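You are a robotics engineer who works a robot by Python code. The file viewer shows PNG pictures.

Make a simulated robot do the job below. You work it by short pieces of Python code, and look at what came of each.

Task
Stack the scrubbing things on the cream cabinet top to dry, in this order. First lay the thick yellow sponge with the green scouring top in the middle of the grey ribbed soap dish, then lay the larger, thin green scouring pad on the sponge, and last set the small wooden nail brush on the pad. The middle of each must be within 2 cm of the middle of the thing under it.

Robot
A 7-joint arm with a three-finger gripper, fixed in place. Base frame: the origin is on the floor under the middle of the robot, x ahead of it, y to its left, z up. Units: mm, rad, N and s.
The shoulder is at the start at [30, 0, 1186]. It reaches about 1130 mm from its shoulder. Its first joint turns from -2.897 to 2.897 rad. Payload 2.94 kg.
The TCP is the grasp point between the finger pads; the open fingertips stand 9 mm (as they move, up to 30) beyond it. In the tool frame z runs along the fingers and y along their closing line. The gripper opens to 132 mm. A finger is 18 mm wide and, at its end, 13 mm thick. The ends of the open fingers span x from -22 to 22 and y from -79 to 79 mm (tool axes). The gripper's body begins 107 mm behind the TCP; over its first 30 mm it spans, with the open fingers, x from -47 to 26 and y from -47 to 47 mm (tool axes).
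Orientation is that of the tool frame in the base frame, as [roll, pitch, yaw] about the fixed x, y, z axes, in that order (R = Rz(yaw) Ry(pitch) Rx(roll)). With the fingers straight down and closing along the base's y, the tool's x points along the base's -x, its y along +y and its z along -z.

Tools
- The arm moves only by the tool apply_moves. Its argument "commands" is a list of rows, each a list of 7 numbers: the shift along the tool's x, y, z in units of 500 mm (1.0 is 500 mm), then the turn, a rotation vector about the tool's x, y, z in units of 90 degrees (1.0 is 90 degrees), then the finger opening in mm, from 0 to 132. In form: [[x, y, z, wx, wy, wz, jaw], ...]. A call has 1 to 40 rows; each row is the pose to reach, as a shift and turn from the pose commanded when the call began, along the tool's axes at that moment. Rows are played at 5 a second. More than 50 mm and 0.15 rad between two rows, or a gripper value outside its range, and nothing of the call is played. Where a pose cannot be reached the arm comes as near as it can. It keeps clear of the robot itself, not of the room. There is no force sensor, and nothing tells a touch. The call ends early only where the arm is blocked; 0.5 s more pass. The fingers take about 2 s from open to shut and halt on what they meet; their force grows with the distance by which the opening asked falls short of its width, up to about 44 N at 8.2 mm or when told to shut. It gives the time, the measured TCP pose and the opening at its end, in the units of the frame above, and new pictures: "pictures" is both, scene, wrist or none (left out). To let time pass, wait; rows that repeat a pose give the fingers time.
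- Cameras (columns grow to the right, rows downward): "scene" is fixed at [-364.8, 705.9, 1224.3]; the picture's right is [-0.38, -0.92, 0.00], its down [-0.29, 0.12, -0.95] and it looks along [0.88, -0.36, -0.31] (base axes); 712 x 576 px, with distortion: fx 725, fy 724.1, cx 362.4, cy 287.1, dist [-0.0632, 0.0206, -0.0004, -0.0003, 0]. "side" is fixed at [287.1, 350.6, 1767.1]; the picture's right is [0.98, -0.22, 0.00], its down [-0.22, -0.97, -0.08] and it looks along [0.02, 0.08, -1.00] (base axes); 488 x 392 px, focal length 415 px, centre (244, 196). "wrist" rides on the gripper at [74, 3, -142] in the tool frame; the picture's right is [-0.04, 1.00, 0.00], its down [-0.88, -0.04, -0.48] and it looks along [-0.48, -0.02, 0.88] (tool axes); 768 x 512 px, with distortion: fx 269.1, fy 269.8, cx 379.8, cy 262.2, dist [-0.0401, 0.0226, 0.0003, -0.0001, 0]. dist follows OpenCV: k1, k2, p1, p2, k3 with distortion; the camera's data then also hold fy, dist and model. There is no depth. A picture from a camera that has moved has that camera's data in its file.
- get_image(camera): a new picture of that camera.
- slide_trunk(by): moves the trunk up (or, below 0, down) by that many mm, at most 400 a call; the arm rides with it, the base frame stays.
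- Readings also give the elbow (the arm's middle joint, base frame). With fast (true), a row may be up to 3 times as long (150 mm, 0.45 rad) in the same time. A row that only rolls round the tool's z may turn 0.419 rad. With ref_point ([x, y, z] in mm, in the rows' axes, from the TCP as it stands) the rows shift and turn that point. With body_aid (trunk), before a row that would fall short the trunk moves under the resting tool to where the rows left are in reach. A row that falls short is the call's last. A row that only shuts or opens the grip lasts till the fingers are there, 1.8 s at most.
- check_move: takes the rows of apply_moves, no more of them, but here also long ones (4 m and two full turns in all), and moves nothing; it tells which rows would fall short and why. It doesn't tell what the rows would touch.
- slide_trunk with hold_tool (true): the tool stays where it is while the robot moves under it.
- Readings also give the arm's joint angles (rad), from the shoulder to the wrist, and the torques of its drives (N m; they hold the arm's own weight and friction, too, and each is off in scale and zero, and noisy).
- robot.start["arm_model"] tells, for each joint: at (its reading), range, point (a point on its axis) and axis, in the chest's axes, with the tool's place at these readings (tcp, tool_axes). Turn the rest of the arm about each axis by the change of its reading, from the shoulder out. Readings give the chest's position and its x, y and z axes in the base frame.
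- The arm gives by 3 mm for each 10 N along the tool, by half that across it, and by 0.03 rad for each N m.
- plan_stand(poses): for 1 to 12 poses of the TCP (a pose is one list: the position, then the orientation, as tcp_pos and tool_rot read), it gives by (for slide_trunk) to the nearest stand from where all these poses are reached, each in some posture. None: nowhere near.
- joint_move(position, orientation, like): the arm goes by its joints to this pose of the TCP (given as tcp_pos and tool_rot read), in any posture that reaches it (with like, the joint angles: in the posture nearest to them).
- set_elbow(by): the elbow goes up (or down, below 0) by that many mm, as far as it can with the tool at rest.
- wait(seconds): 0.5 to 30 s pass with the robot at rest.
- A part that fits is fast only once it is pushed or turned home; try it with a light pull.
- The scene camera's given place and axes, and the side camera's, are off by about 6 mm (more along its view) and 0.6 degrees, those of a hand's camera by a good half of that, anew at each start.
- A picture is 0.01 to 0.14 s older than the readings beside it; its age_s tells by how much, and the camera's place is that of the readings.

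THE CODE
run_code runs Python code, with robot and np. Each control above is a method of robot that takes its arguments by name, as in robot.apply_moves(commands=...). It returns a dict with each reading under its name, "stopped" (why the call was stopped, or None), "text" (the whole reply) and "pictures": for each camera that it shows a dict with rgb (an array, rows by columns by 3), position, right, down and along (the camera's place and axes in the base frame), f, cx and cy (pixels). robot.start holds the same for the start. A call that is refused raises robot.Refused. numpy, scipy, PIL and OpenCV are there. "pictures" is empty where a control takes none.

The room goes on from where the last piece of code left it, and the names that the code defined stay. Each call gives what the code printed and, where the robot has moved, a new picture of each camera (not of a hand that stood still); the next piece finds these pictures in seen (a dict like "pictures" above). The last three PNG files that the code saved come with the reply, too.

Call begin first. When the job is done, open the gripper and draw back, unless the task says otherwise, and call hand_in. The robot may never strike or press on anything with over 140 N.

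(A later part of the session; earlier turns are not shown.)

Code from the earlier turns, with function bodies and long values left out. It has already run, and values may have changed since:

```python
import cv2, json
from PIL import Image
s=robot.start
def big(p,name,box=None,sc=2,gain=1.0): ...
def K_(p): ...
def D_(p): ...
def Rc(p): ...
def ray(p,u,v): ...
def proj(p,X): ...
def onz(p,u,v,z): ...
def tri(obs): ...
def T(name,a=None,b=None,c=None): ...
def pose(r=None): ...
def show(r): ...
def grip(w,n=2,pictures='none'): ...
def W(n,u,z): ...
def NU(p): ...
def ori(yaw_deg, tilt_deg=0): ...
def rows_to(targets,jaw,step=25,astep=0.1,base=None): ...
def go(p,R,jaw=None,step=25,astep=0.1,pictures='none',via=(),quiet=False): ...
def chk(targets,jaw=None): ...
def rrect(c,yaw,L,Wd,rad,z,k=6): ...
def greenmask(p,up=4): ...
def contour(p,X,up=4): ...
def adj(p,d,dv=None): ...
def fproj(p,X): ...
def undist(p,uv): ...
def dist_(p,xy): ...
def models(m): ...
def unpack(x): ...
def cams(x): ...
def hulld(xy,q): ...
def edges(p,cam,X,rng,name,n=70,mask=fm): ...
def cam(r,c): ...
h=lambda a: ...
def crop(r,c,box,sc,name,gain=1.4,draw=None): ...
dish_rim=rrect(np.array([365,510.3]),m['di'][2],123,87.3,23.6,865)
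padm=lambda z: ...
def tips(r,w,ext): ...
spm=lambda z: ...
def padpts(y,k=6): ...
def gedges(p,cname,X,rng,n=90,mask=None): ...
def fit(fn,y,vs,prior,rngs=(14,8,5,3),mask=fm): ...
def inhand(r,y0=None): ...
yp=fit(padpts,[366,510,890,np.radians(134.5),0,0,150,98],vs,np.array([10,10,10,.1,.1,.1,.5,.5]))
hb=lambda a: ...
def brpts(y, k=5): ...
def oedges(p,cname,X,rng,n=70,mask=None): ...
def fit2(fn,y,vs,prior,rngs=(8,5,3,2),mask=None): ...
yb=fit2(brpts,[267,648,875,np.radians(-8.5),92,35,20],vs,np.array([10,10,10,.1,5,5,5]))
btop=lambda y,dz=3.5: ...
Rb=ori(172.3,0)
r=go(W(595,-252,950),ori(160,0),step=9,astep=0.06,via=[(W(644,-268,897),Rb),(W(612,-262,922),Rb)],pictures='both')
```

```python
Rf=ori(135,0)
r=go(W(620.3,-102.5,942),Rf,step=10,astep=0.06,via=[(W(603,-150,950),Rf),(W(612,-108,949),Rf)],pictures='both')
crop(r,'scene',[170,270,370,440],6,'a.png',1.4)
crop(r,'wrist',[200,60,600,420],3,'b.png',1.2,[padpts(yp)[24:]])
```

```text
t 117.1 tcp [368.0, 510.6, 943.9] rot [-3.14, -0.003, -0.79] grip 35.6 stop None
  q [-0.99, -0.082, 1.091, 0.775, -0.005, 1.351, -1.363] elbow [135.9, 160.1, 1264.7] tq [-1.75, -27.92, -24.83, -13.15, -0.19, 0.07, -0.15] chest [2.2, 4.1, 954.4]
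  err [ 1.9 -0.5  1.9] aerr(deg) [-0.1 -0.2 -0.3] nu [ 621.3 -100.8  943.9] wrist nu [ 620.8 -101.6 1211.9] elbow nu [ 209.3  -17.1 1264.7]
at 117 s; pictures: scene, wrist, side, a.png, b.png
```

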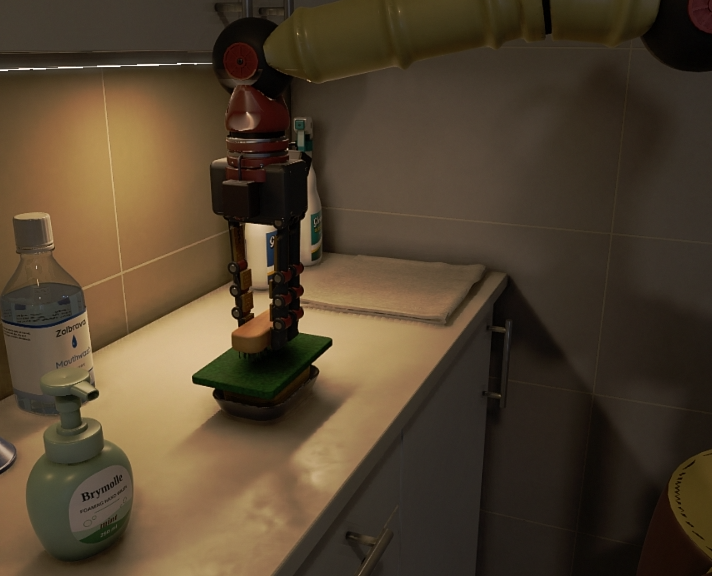

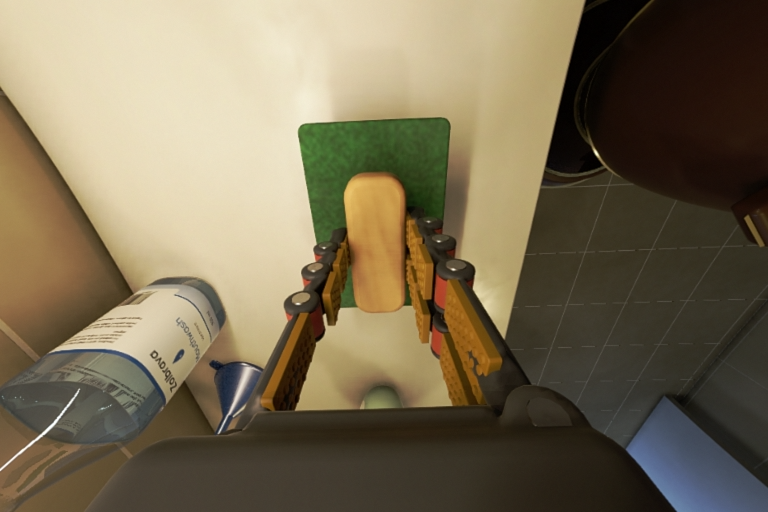

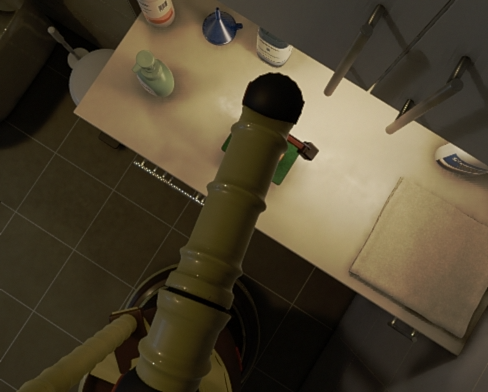

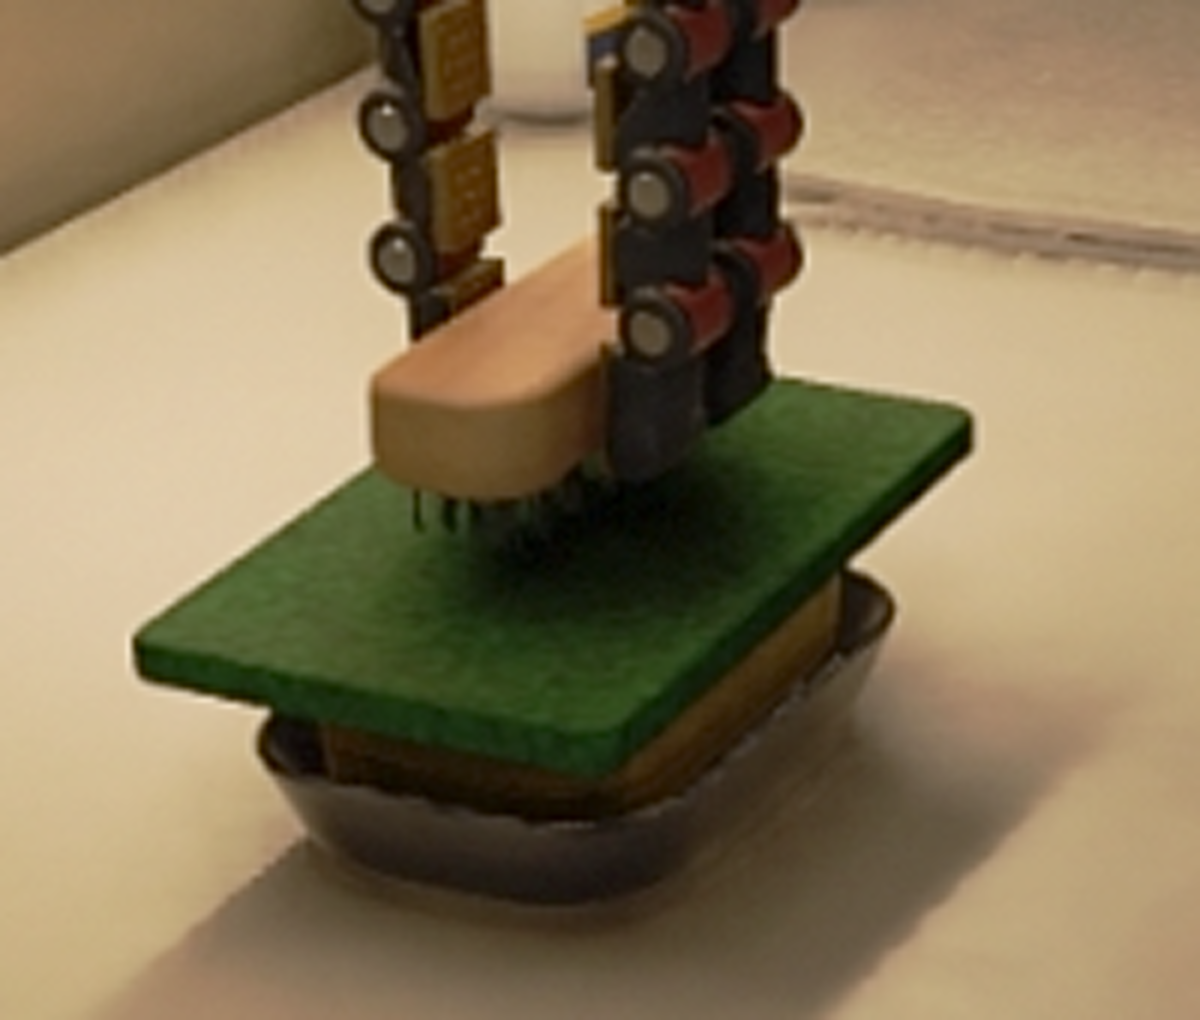

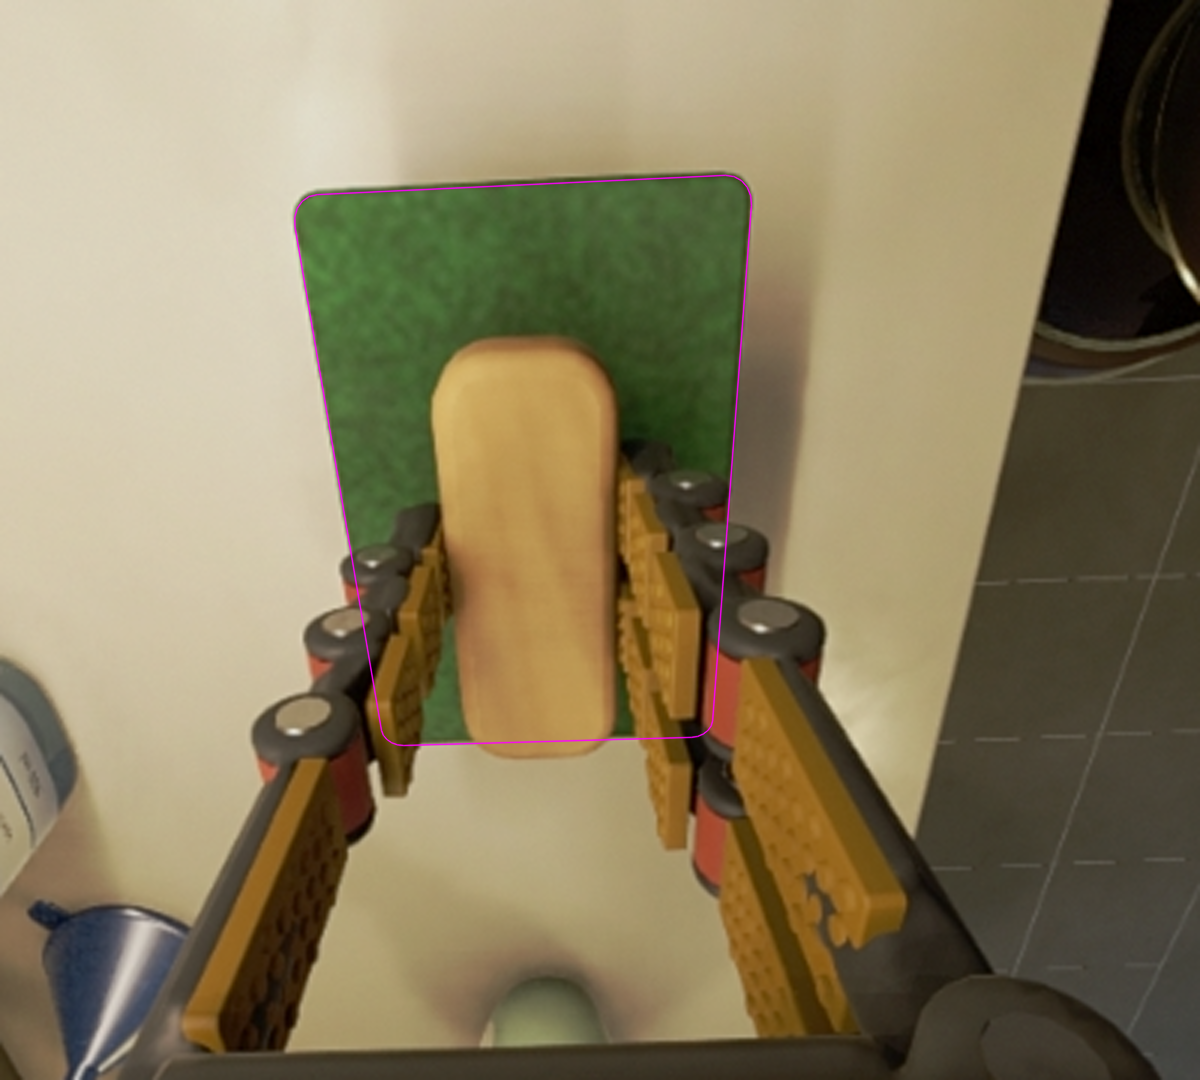

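```python
ra=r
r=go(W(620,-103,933.5),Rf,step=2.5,pictures='both')
crop(r,'scene',[170,270,370,440],6,'a.png',1.4,[padpts(yp)[24:]])
```

```text
t 118.2 tcp [364.9, 510.9, 934.1] rot [-3.14, -0.003, -0.79] grip 35.6 stop None
  q [-0.991, -0.08, 1.101, 0.782, -0.005, 1.333, -1.36] elbow [136.5, 163.0, 1263.8] tq [-1.63, -27.68, -25.18, -12.66, -0.01, 0.05, -0.16] chest [2.2, 4.2, 954.4]
  err [-0.7 -0.3  0.6] aerr(deg) [-0.1 -0.2 -0.3] nu [ 619.3 -103.2  934.1] wrist nu [ 618.9 -104.  1202.1] elbow nu [ 211.8  -18.7 1263.8]
at 118 s; pictures: scene, wrist, side, a.png
```

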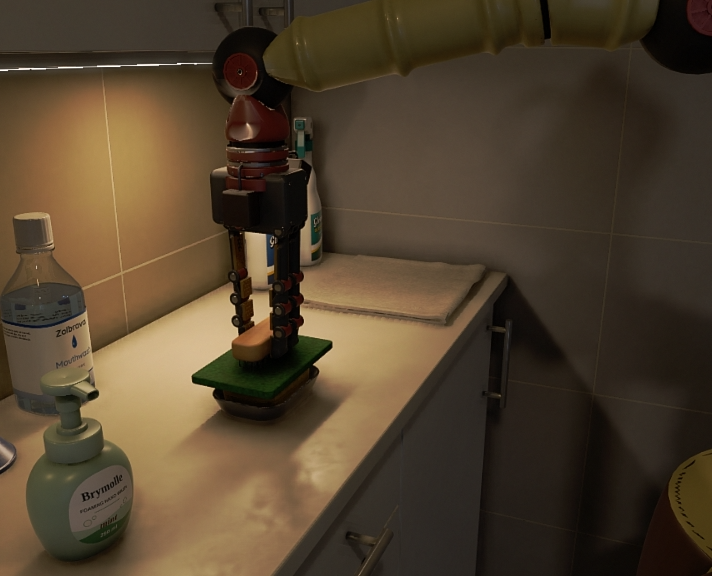

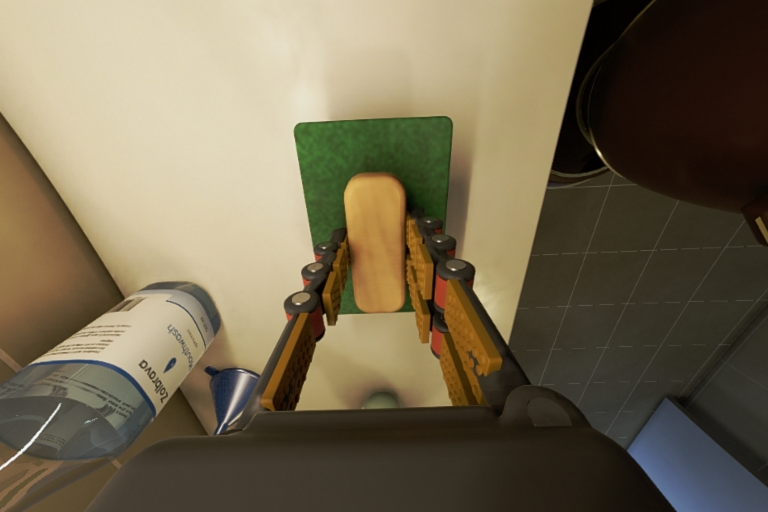

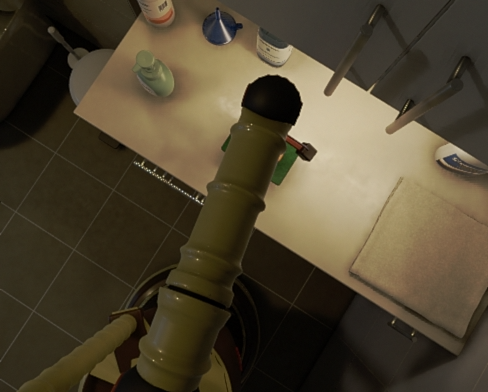

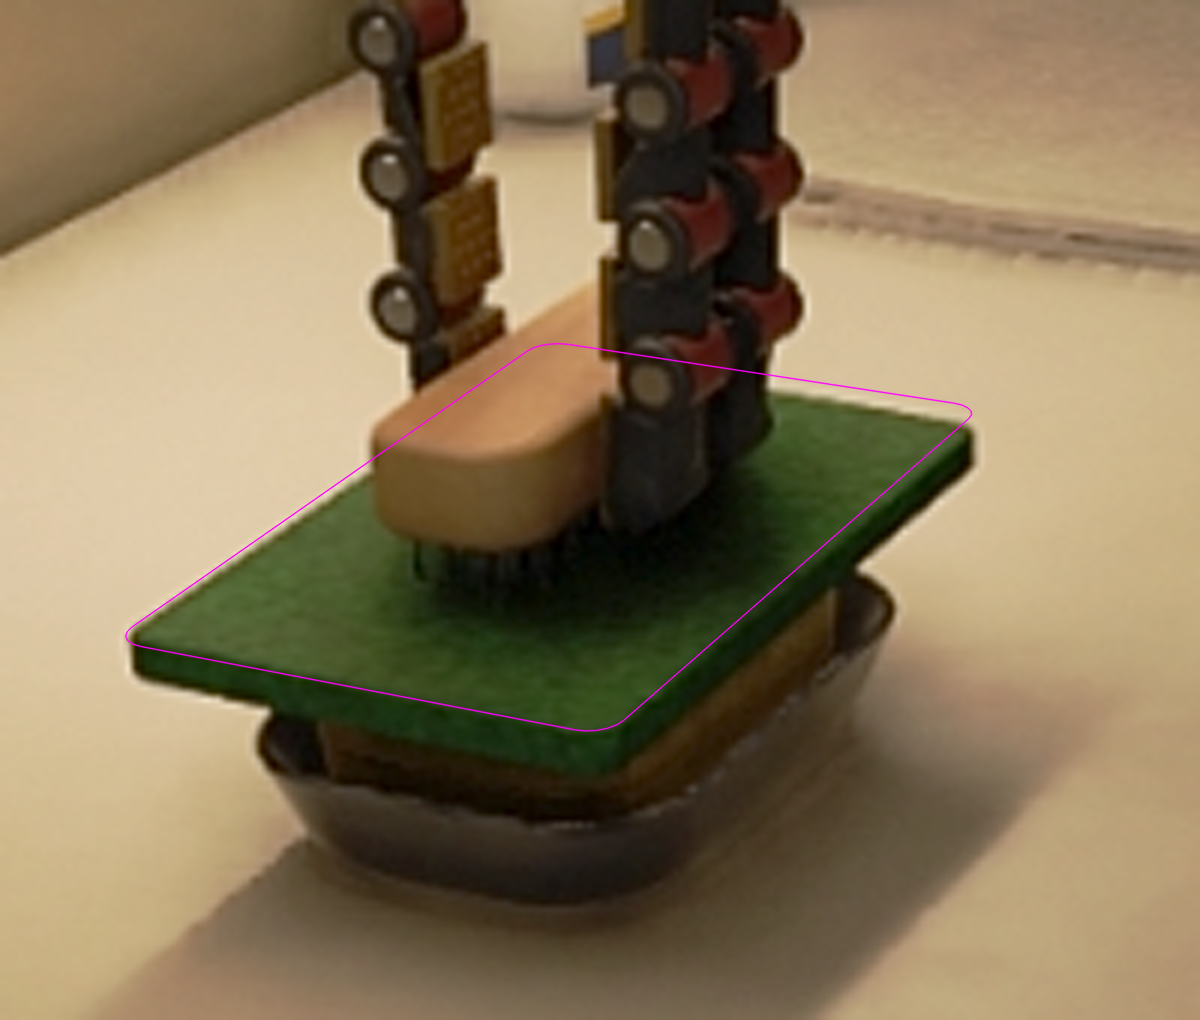

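```python
r=grip(40,3); r=grip(60,2); r=grip(132,3,'both'); show(r)
crop(r,'scene',[170,270,370,440],6,'a.png',1.4,[padpts(yp)[24:]])
```

```text
t 122.6 tcp [364.6, 510.5, 934.0] rot [-3.142, -0.002, -0.79] grip 131.5 stop None
  q [-0.99, -0.08, 1.1, 0.785, -0.003, 1.332, -1.363] elbow [136.6, 162.7, 1259.2] tq [-1.86, -27.0, -24.38, -12.85, -0.04, 0.39, -0.17] chest [2.2, 4.1, 954.5]
at 123 s; pictures: scene, wrist, side, a.png
```

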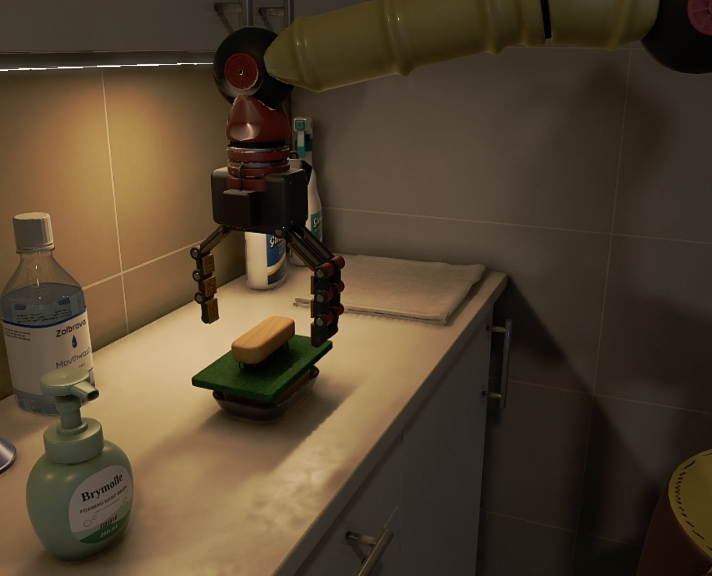

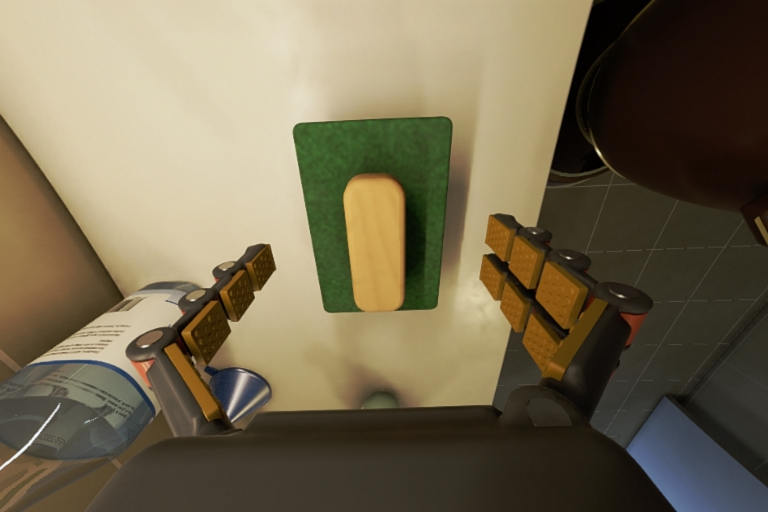

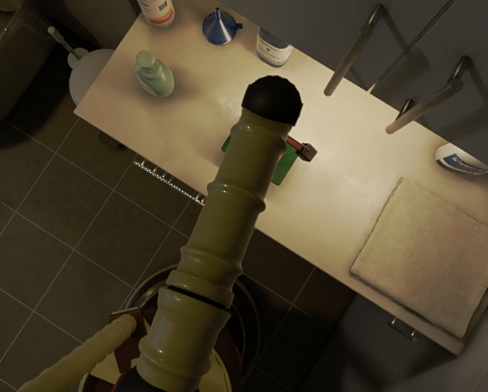

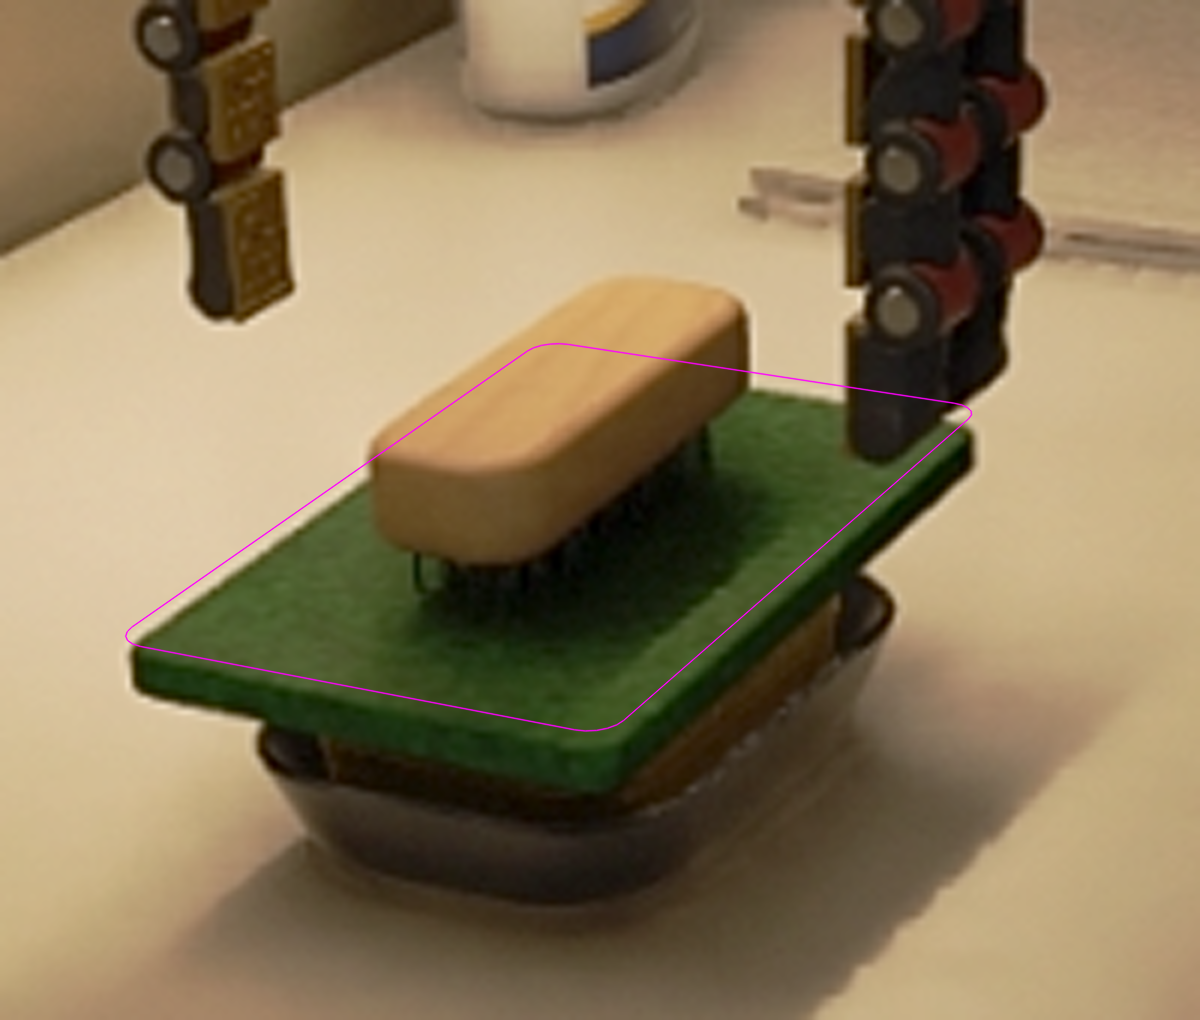

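```python
r=go(W(560,-103,985),Rf,step=10,via=[(W(603,-103,955),Rf)])
f1=go(W(470,-100,990),ori(45,12),step=20,astep=0.1,pictures='both')
f2=go(W(440,20,1060),ori(45,0),step=20,astep=0.1,pictures='both')
r=robot.wait(seconds=8)
fin={'pictures':{c:robot.get_image(camera=c)['pictures'][c] for c in ('scene','side','wrist')}}
vs=[('wrist',cam(f1,'wrist')),('scene',cam(fin,'scene')),('side',cam(fin,'side')),('wrist',cam(fin,'wrist'))]
yp2=fit(padpts,[366.8,512,888,np.radians(134.7),0,0,150,98],vs,np.array([10,10,10,.1,.1,.1,.5,.5]),rngs=(5,3,2))
yb2=fit2(brpts,[366,511,926,np.radians(135),93.3,35,21],vs,np.array([10,10,10,.1,1,1,1]),rngs=(4,3,2))
print('dish',[365.3,510.3],'pad',yp2[:3],np.degrees(yp2[3:6]),'brush',yb2[:3],np.degrees(yb2[3]))
spb=rrect(np.array([365.8,510.3]),np.radians(-45.3),93,64,7,865)
crop(fin,'scene',[170,290,370,440],6,'a.png',1.5,[dish_rim,spb,btop(yb2)])
crop(f1,'wrist',[250,220,510,400],5,'b.png',1.4)
a0=np.hstack([s['pictures']['side']['rgb'],fin['pictures']['side']['rgb']])
Image.fromarray(cv2.resize(a0,None,fx=1.6,fy=1.6,interpolation=cv2.INTER_CUBIC)).save('c.png')
```

```text
t 125.1 tcp [325.3, 468.9, 985.7] rot [-3.142, -0.002, -0.79] grip 131.5 stop None
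  q [-1.012, -0.271, 1.11, 0.911, -0.003, 1.386, -1.34] elbow [100.4, 116.3, 1287.4] tq [-0.97, -22.86, -24.15, -13.79, -0.05, 0.33, -0.26] chest [1.8, 3.6, 954.5]
  err [2.2 0.1 0.7] aerr(deg) [-0.1 -0.1 -0.3] nu [ 561.6 -101.5  985.7] wrist nu [ 561.7 -102.1 1253.7] elbow nu [ 153.2  -11.2 1287.4]
t 128.8 tcp [261.3, 403.7, 989.9] rot [3.141, 0.209, -2.362] grip 131.5 stop None
  q [-1.087, -0.714, 1.201, 1.279, -0.07, 1.175, 0.33] elbow [26.7, -6.3, 1293.8] tq [-1.28, -13.82, -21.61, -13.57, -0.06, -0.34, -0.17] chest [1.6, 2.7, 946.1]
  err [-0.3  0.6 -0.1] aerr(deg) [ 0.   0.  -0.3] nu [ 470.2 -100.7  989.9] wrist nu [ 414.6 -100.9 1252.1] elbow nu [  14.4   23.3 1293.8]
t 130.7 tcp [324.0, 296.2, 1060.9] rot [3.138, 0.006, -2.36] grip 131.5 stop None
  q [-0.784, -0.621, 1.04, 1.216, 0.003, 1.499, 0.002] elbow [30.9, -1.5, 1317.5] tq [-2.0, -12.76, -20.5, -13.52, 0.07, 0.23, -0.12] chest [2.0, 2.4, 946.3]
  err [-1.3 -0.8  0.9] aerr(deg) [ 0.4 -0.1 -0.2] nu [ 438.5   19.7 1060.9] wrist nu [ 436.9   20.6 1328.9] elbow nu [  20.8   22.9 1317.5]
dish [365.3, 510.3] pad [366.4 510.7 888.2] [134.5   1.4   0.2] brush [365.6 511.6 925.7] 137.0570787959703
at 139 s; pictures: scene, wrist, side, a.png, b.png, c.png
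```

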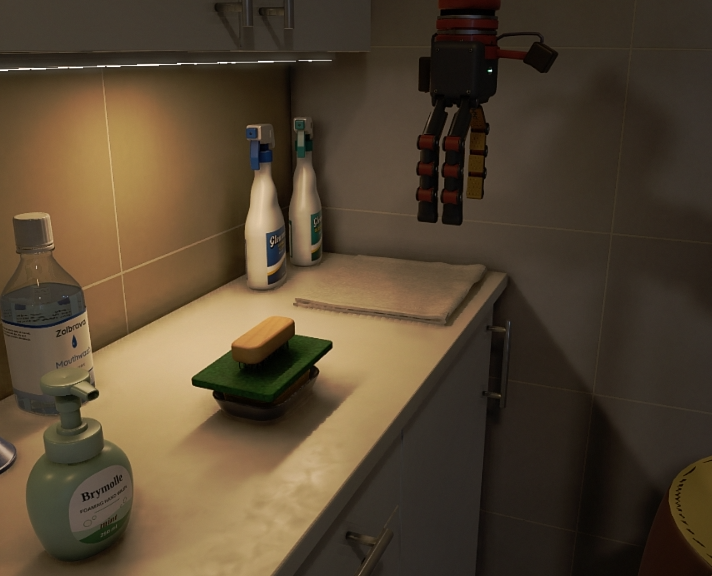

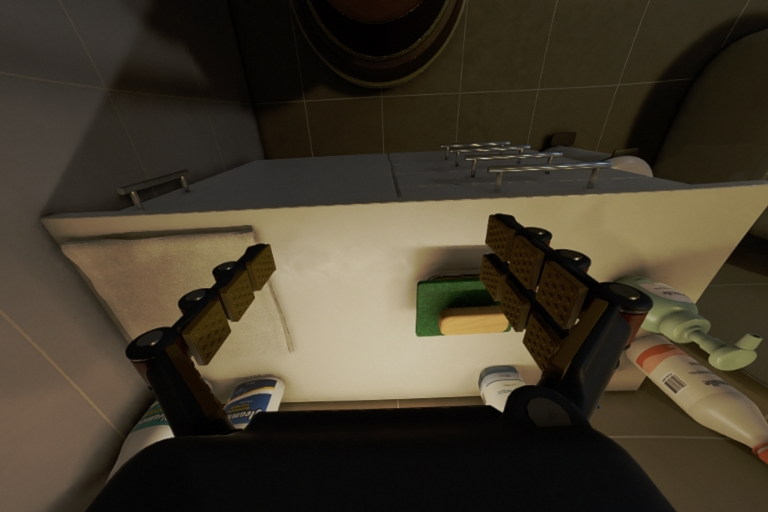

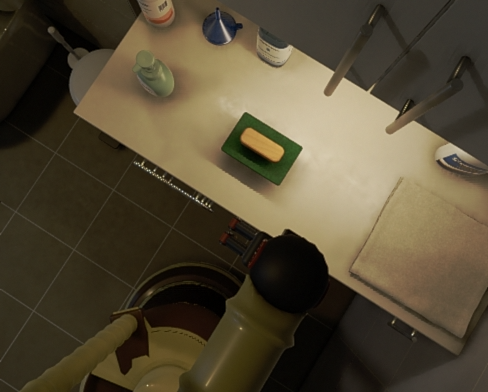

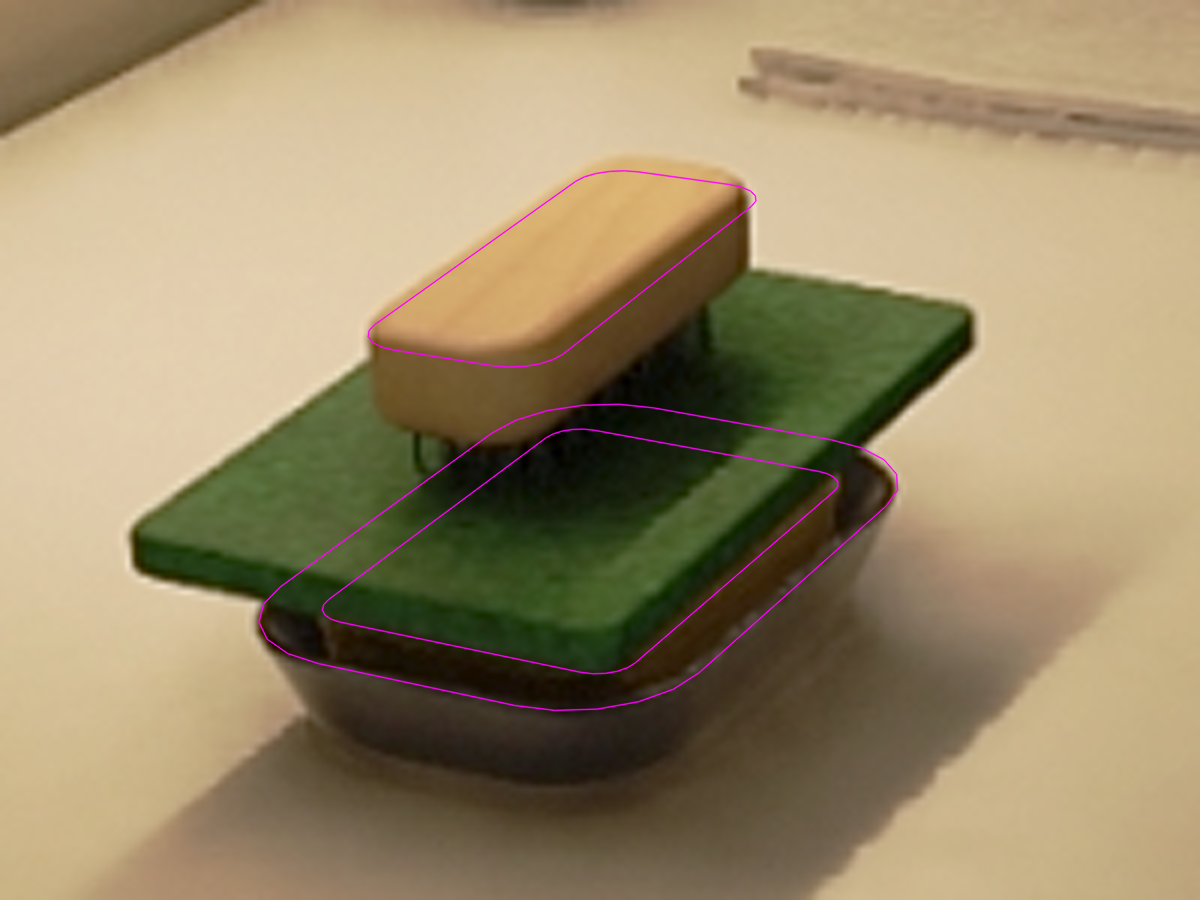

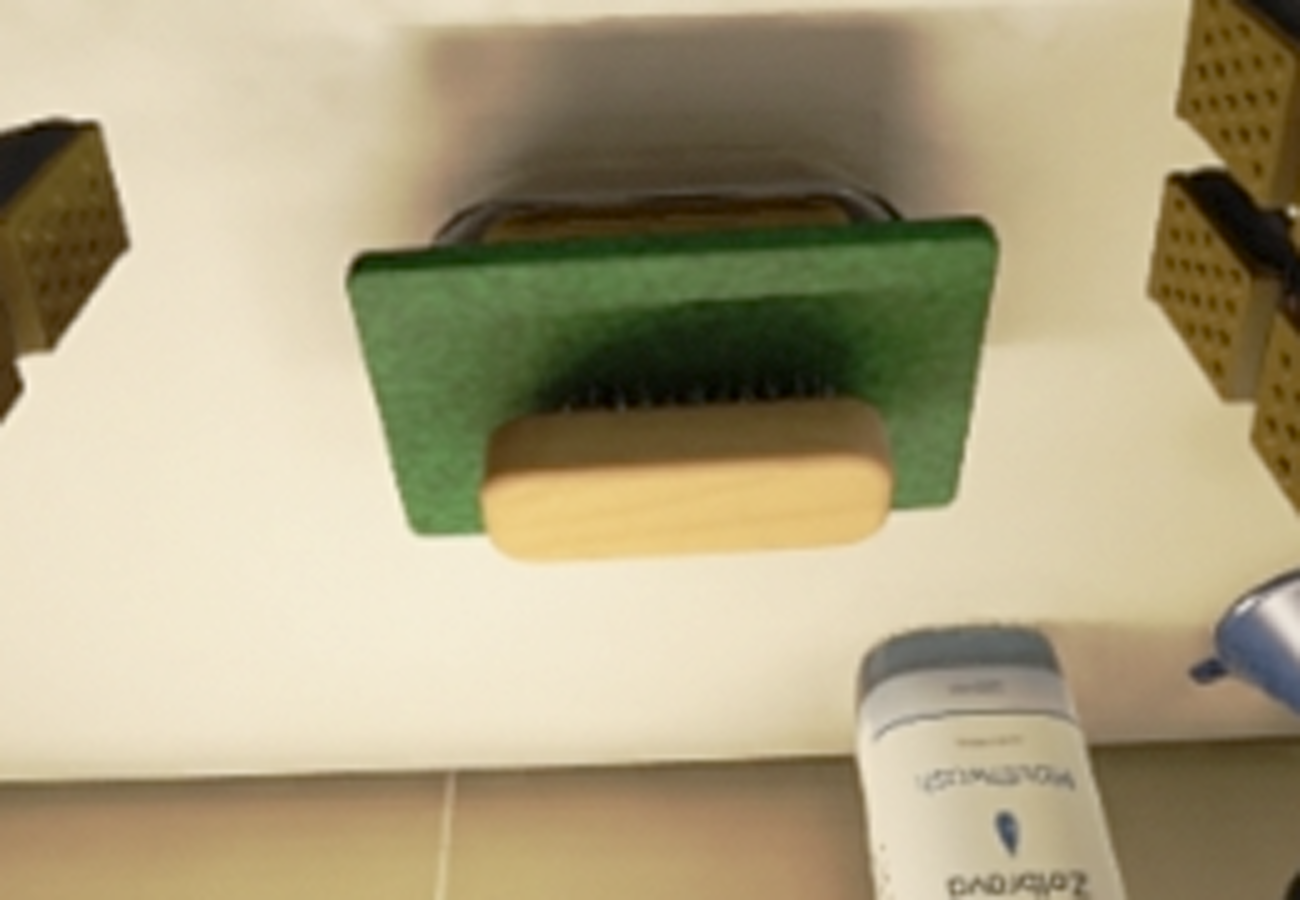

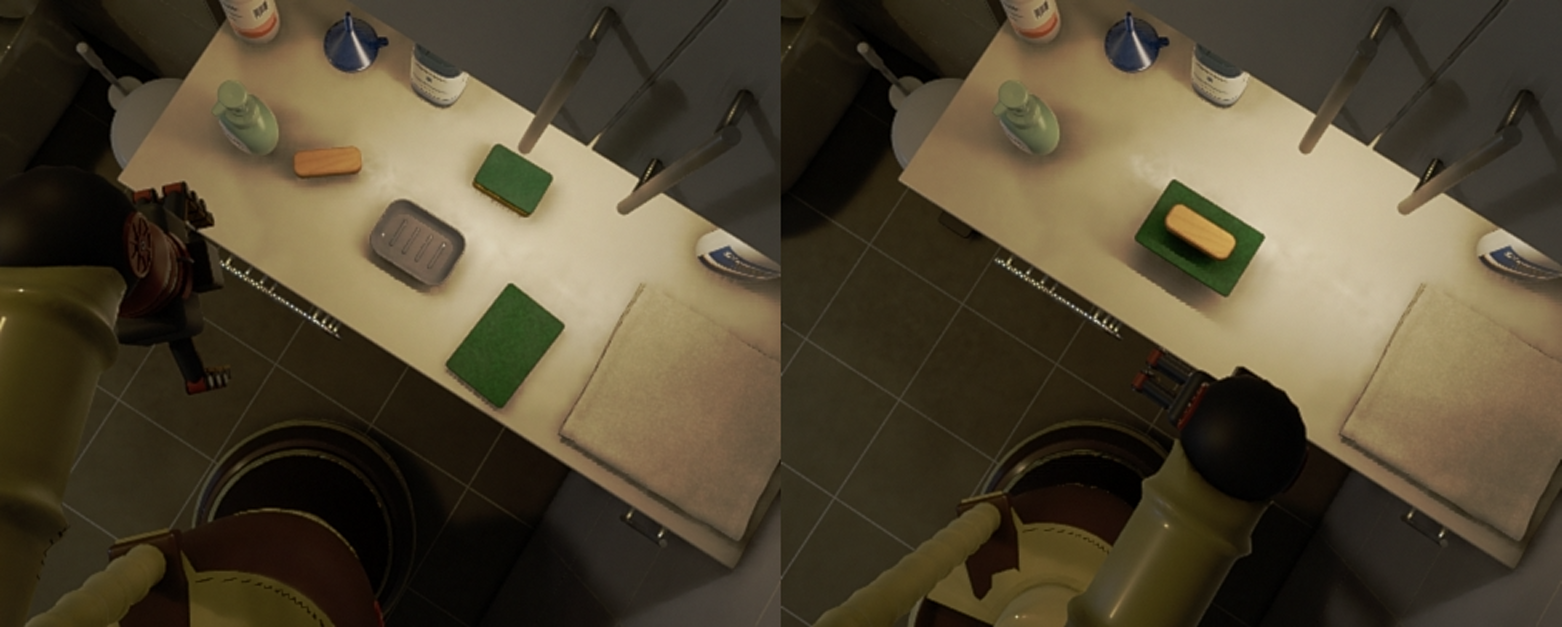

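Request:
hand_in()

```text
Handed in.
```

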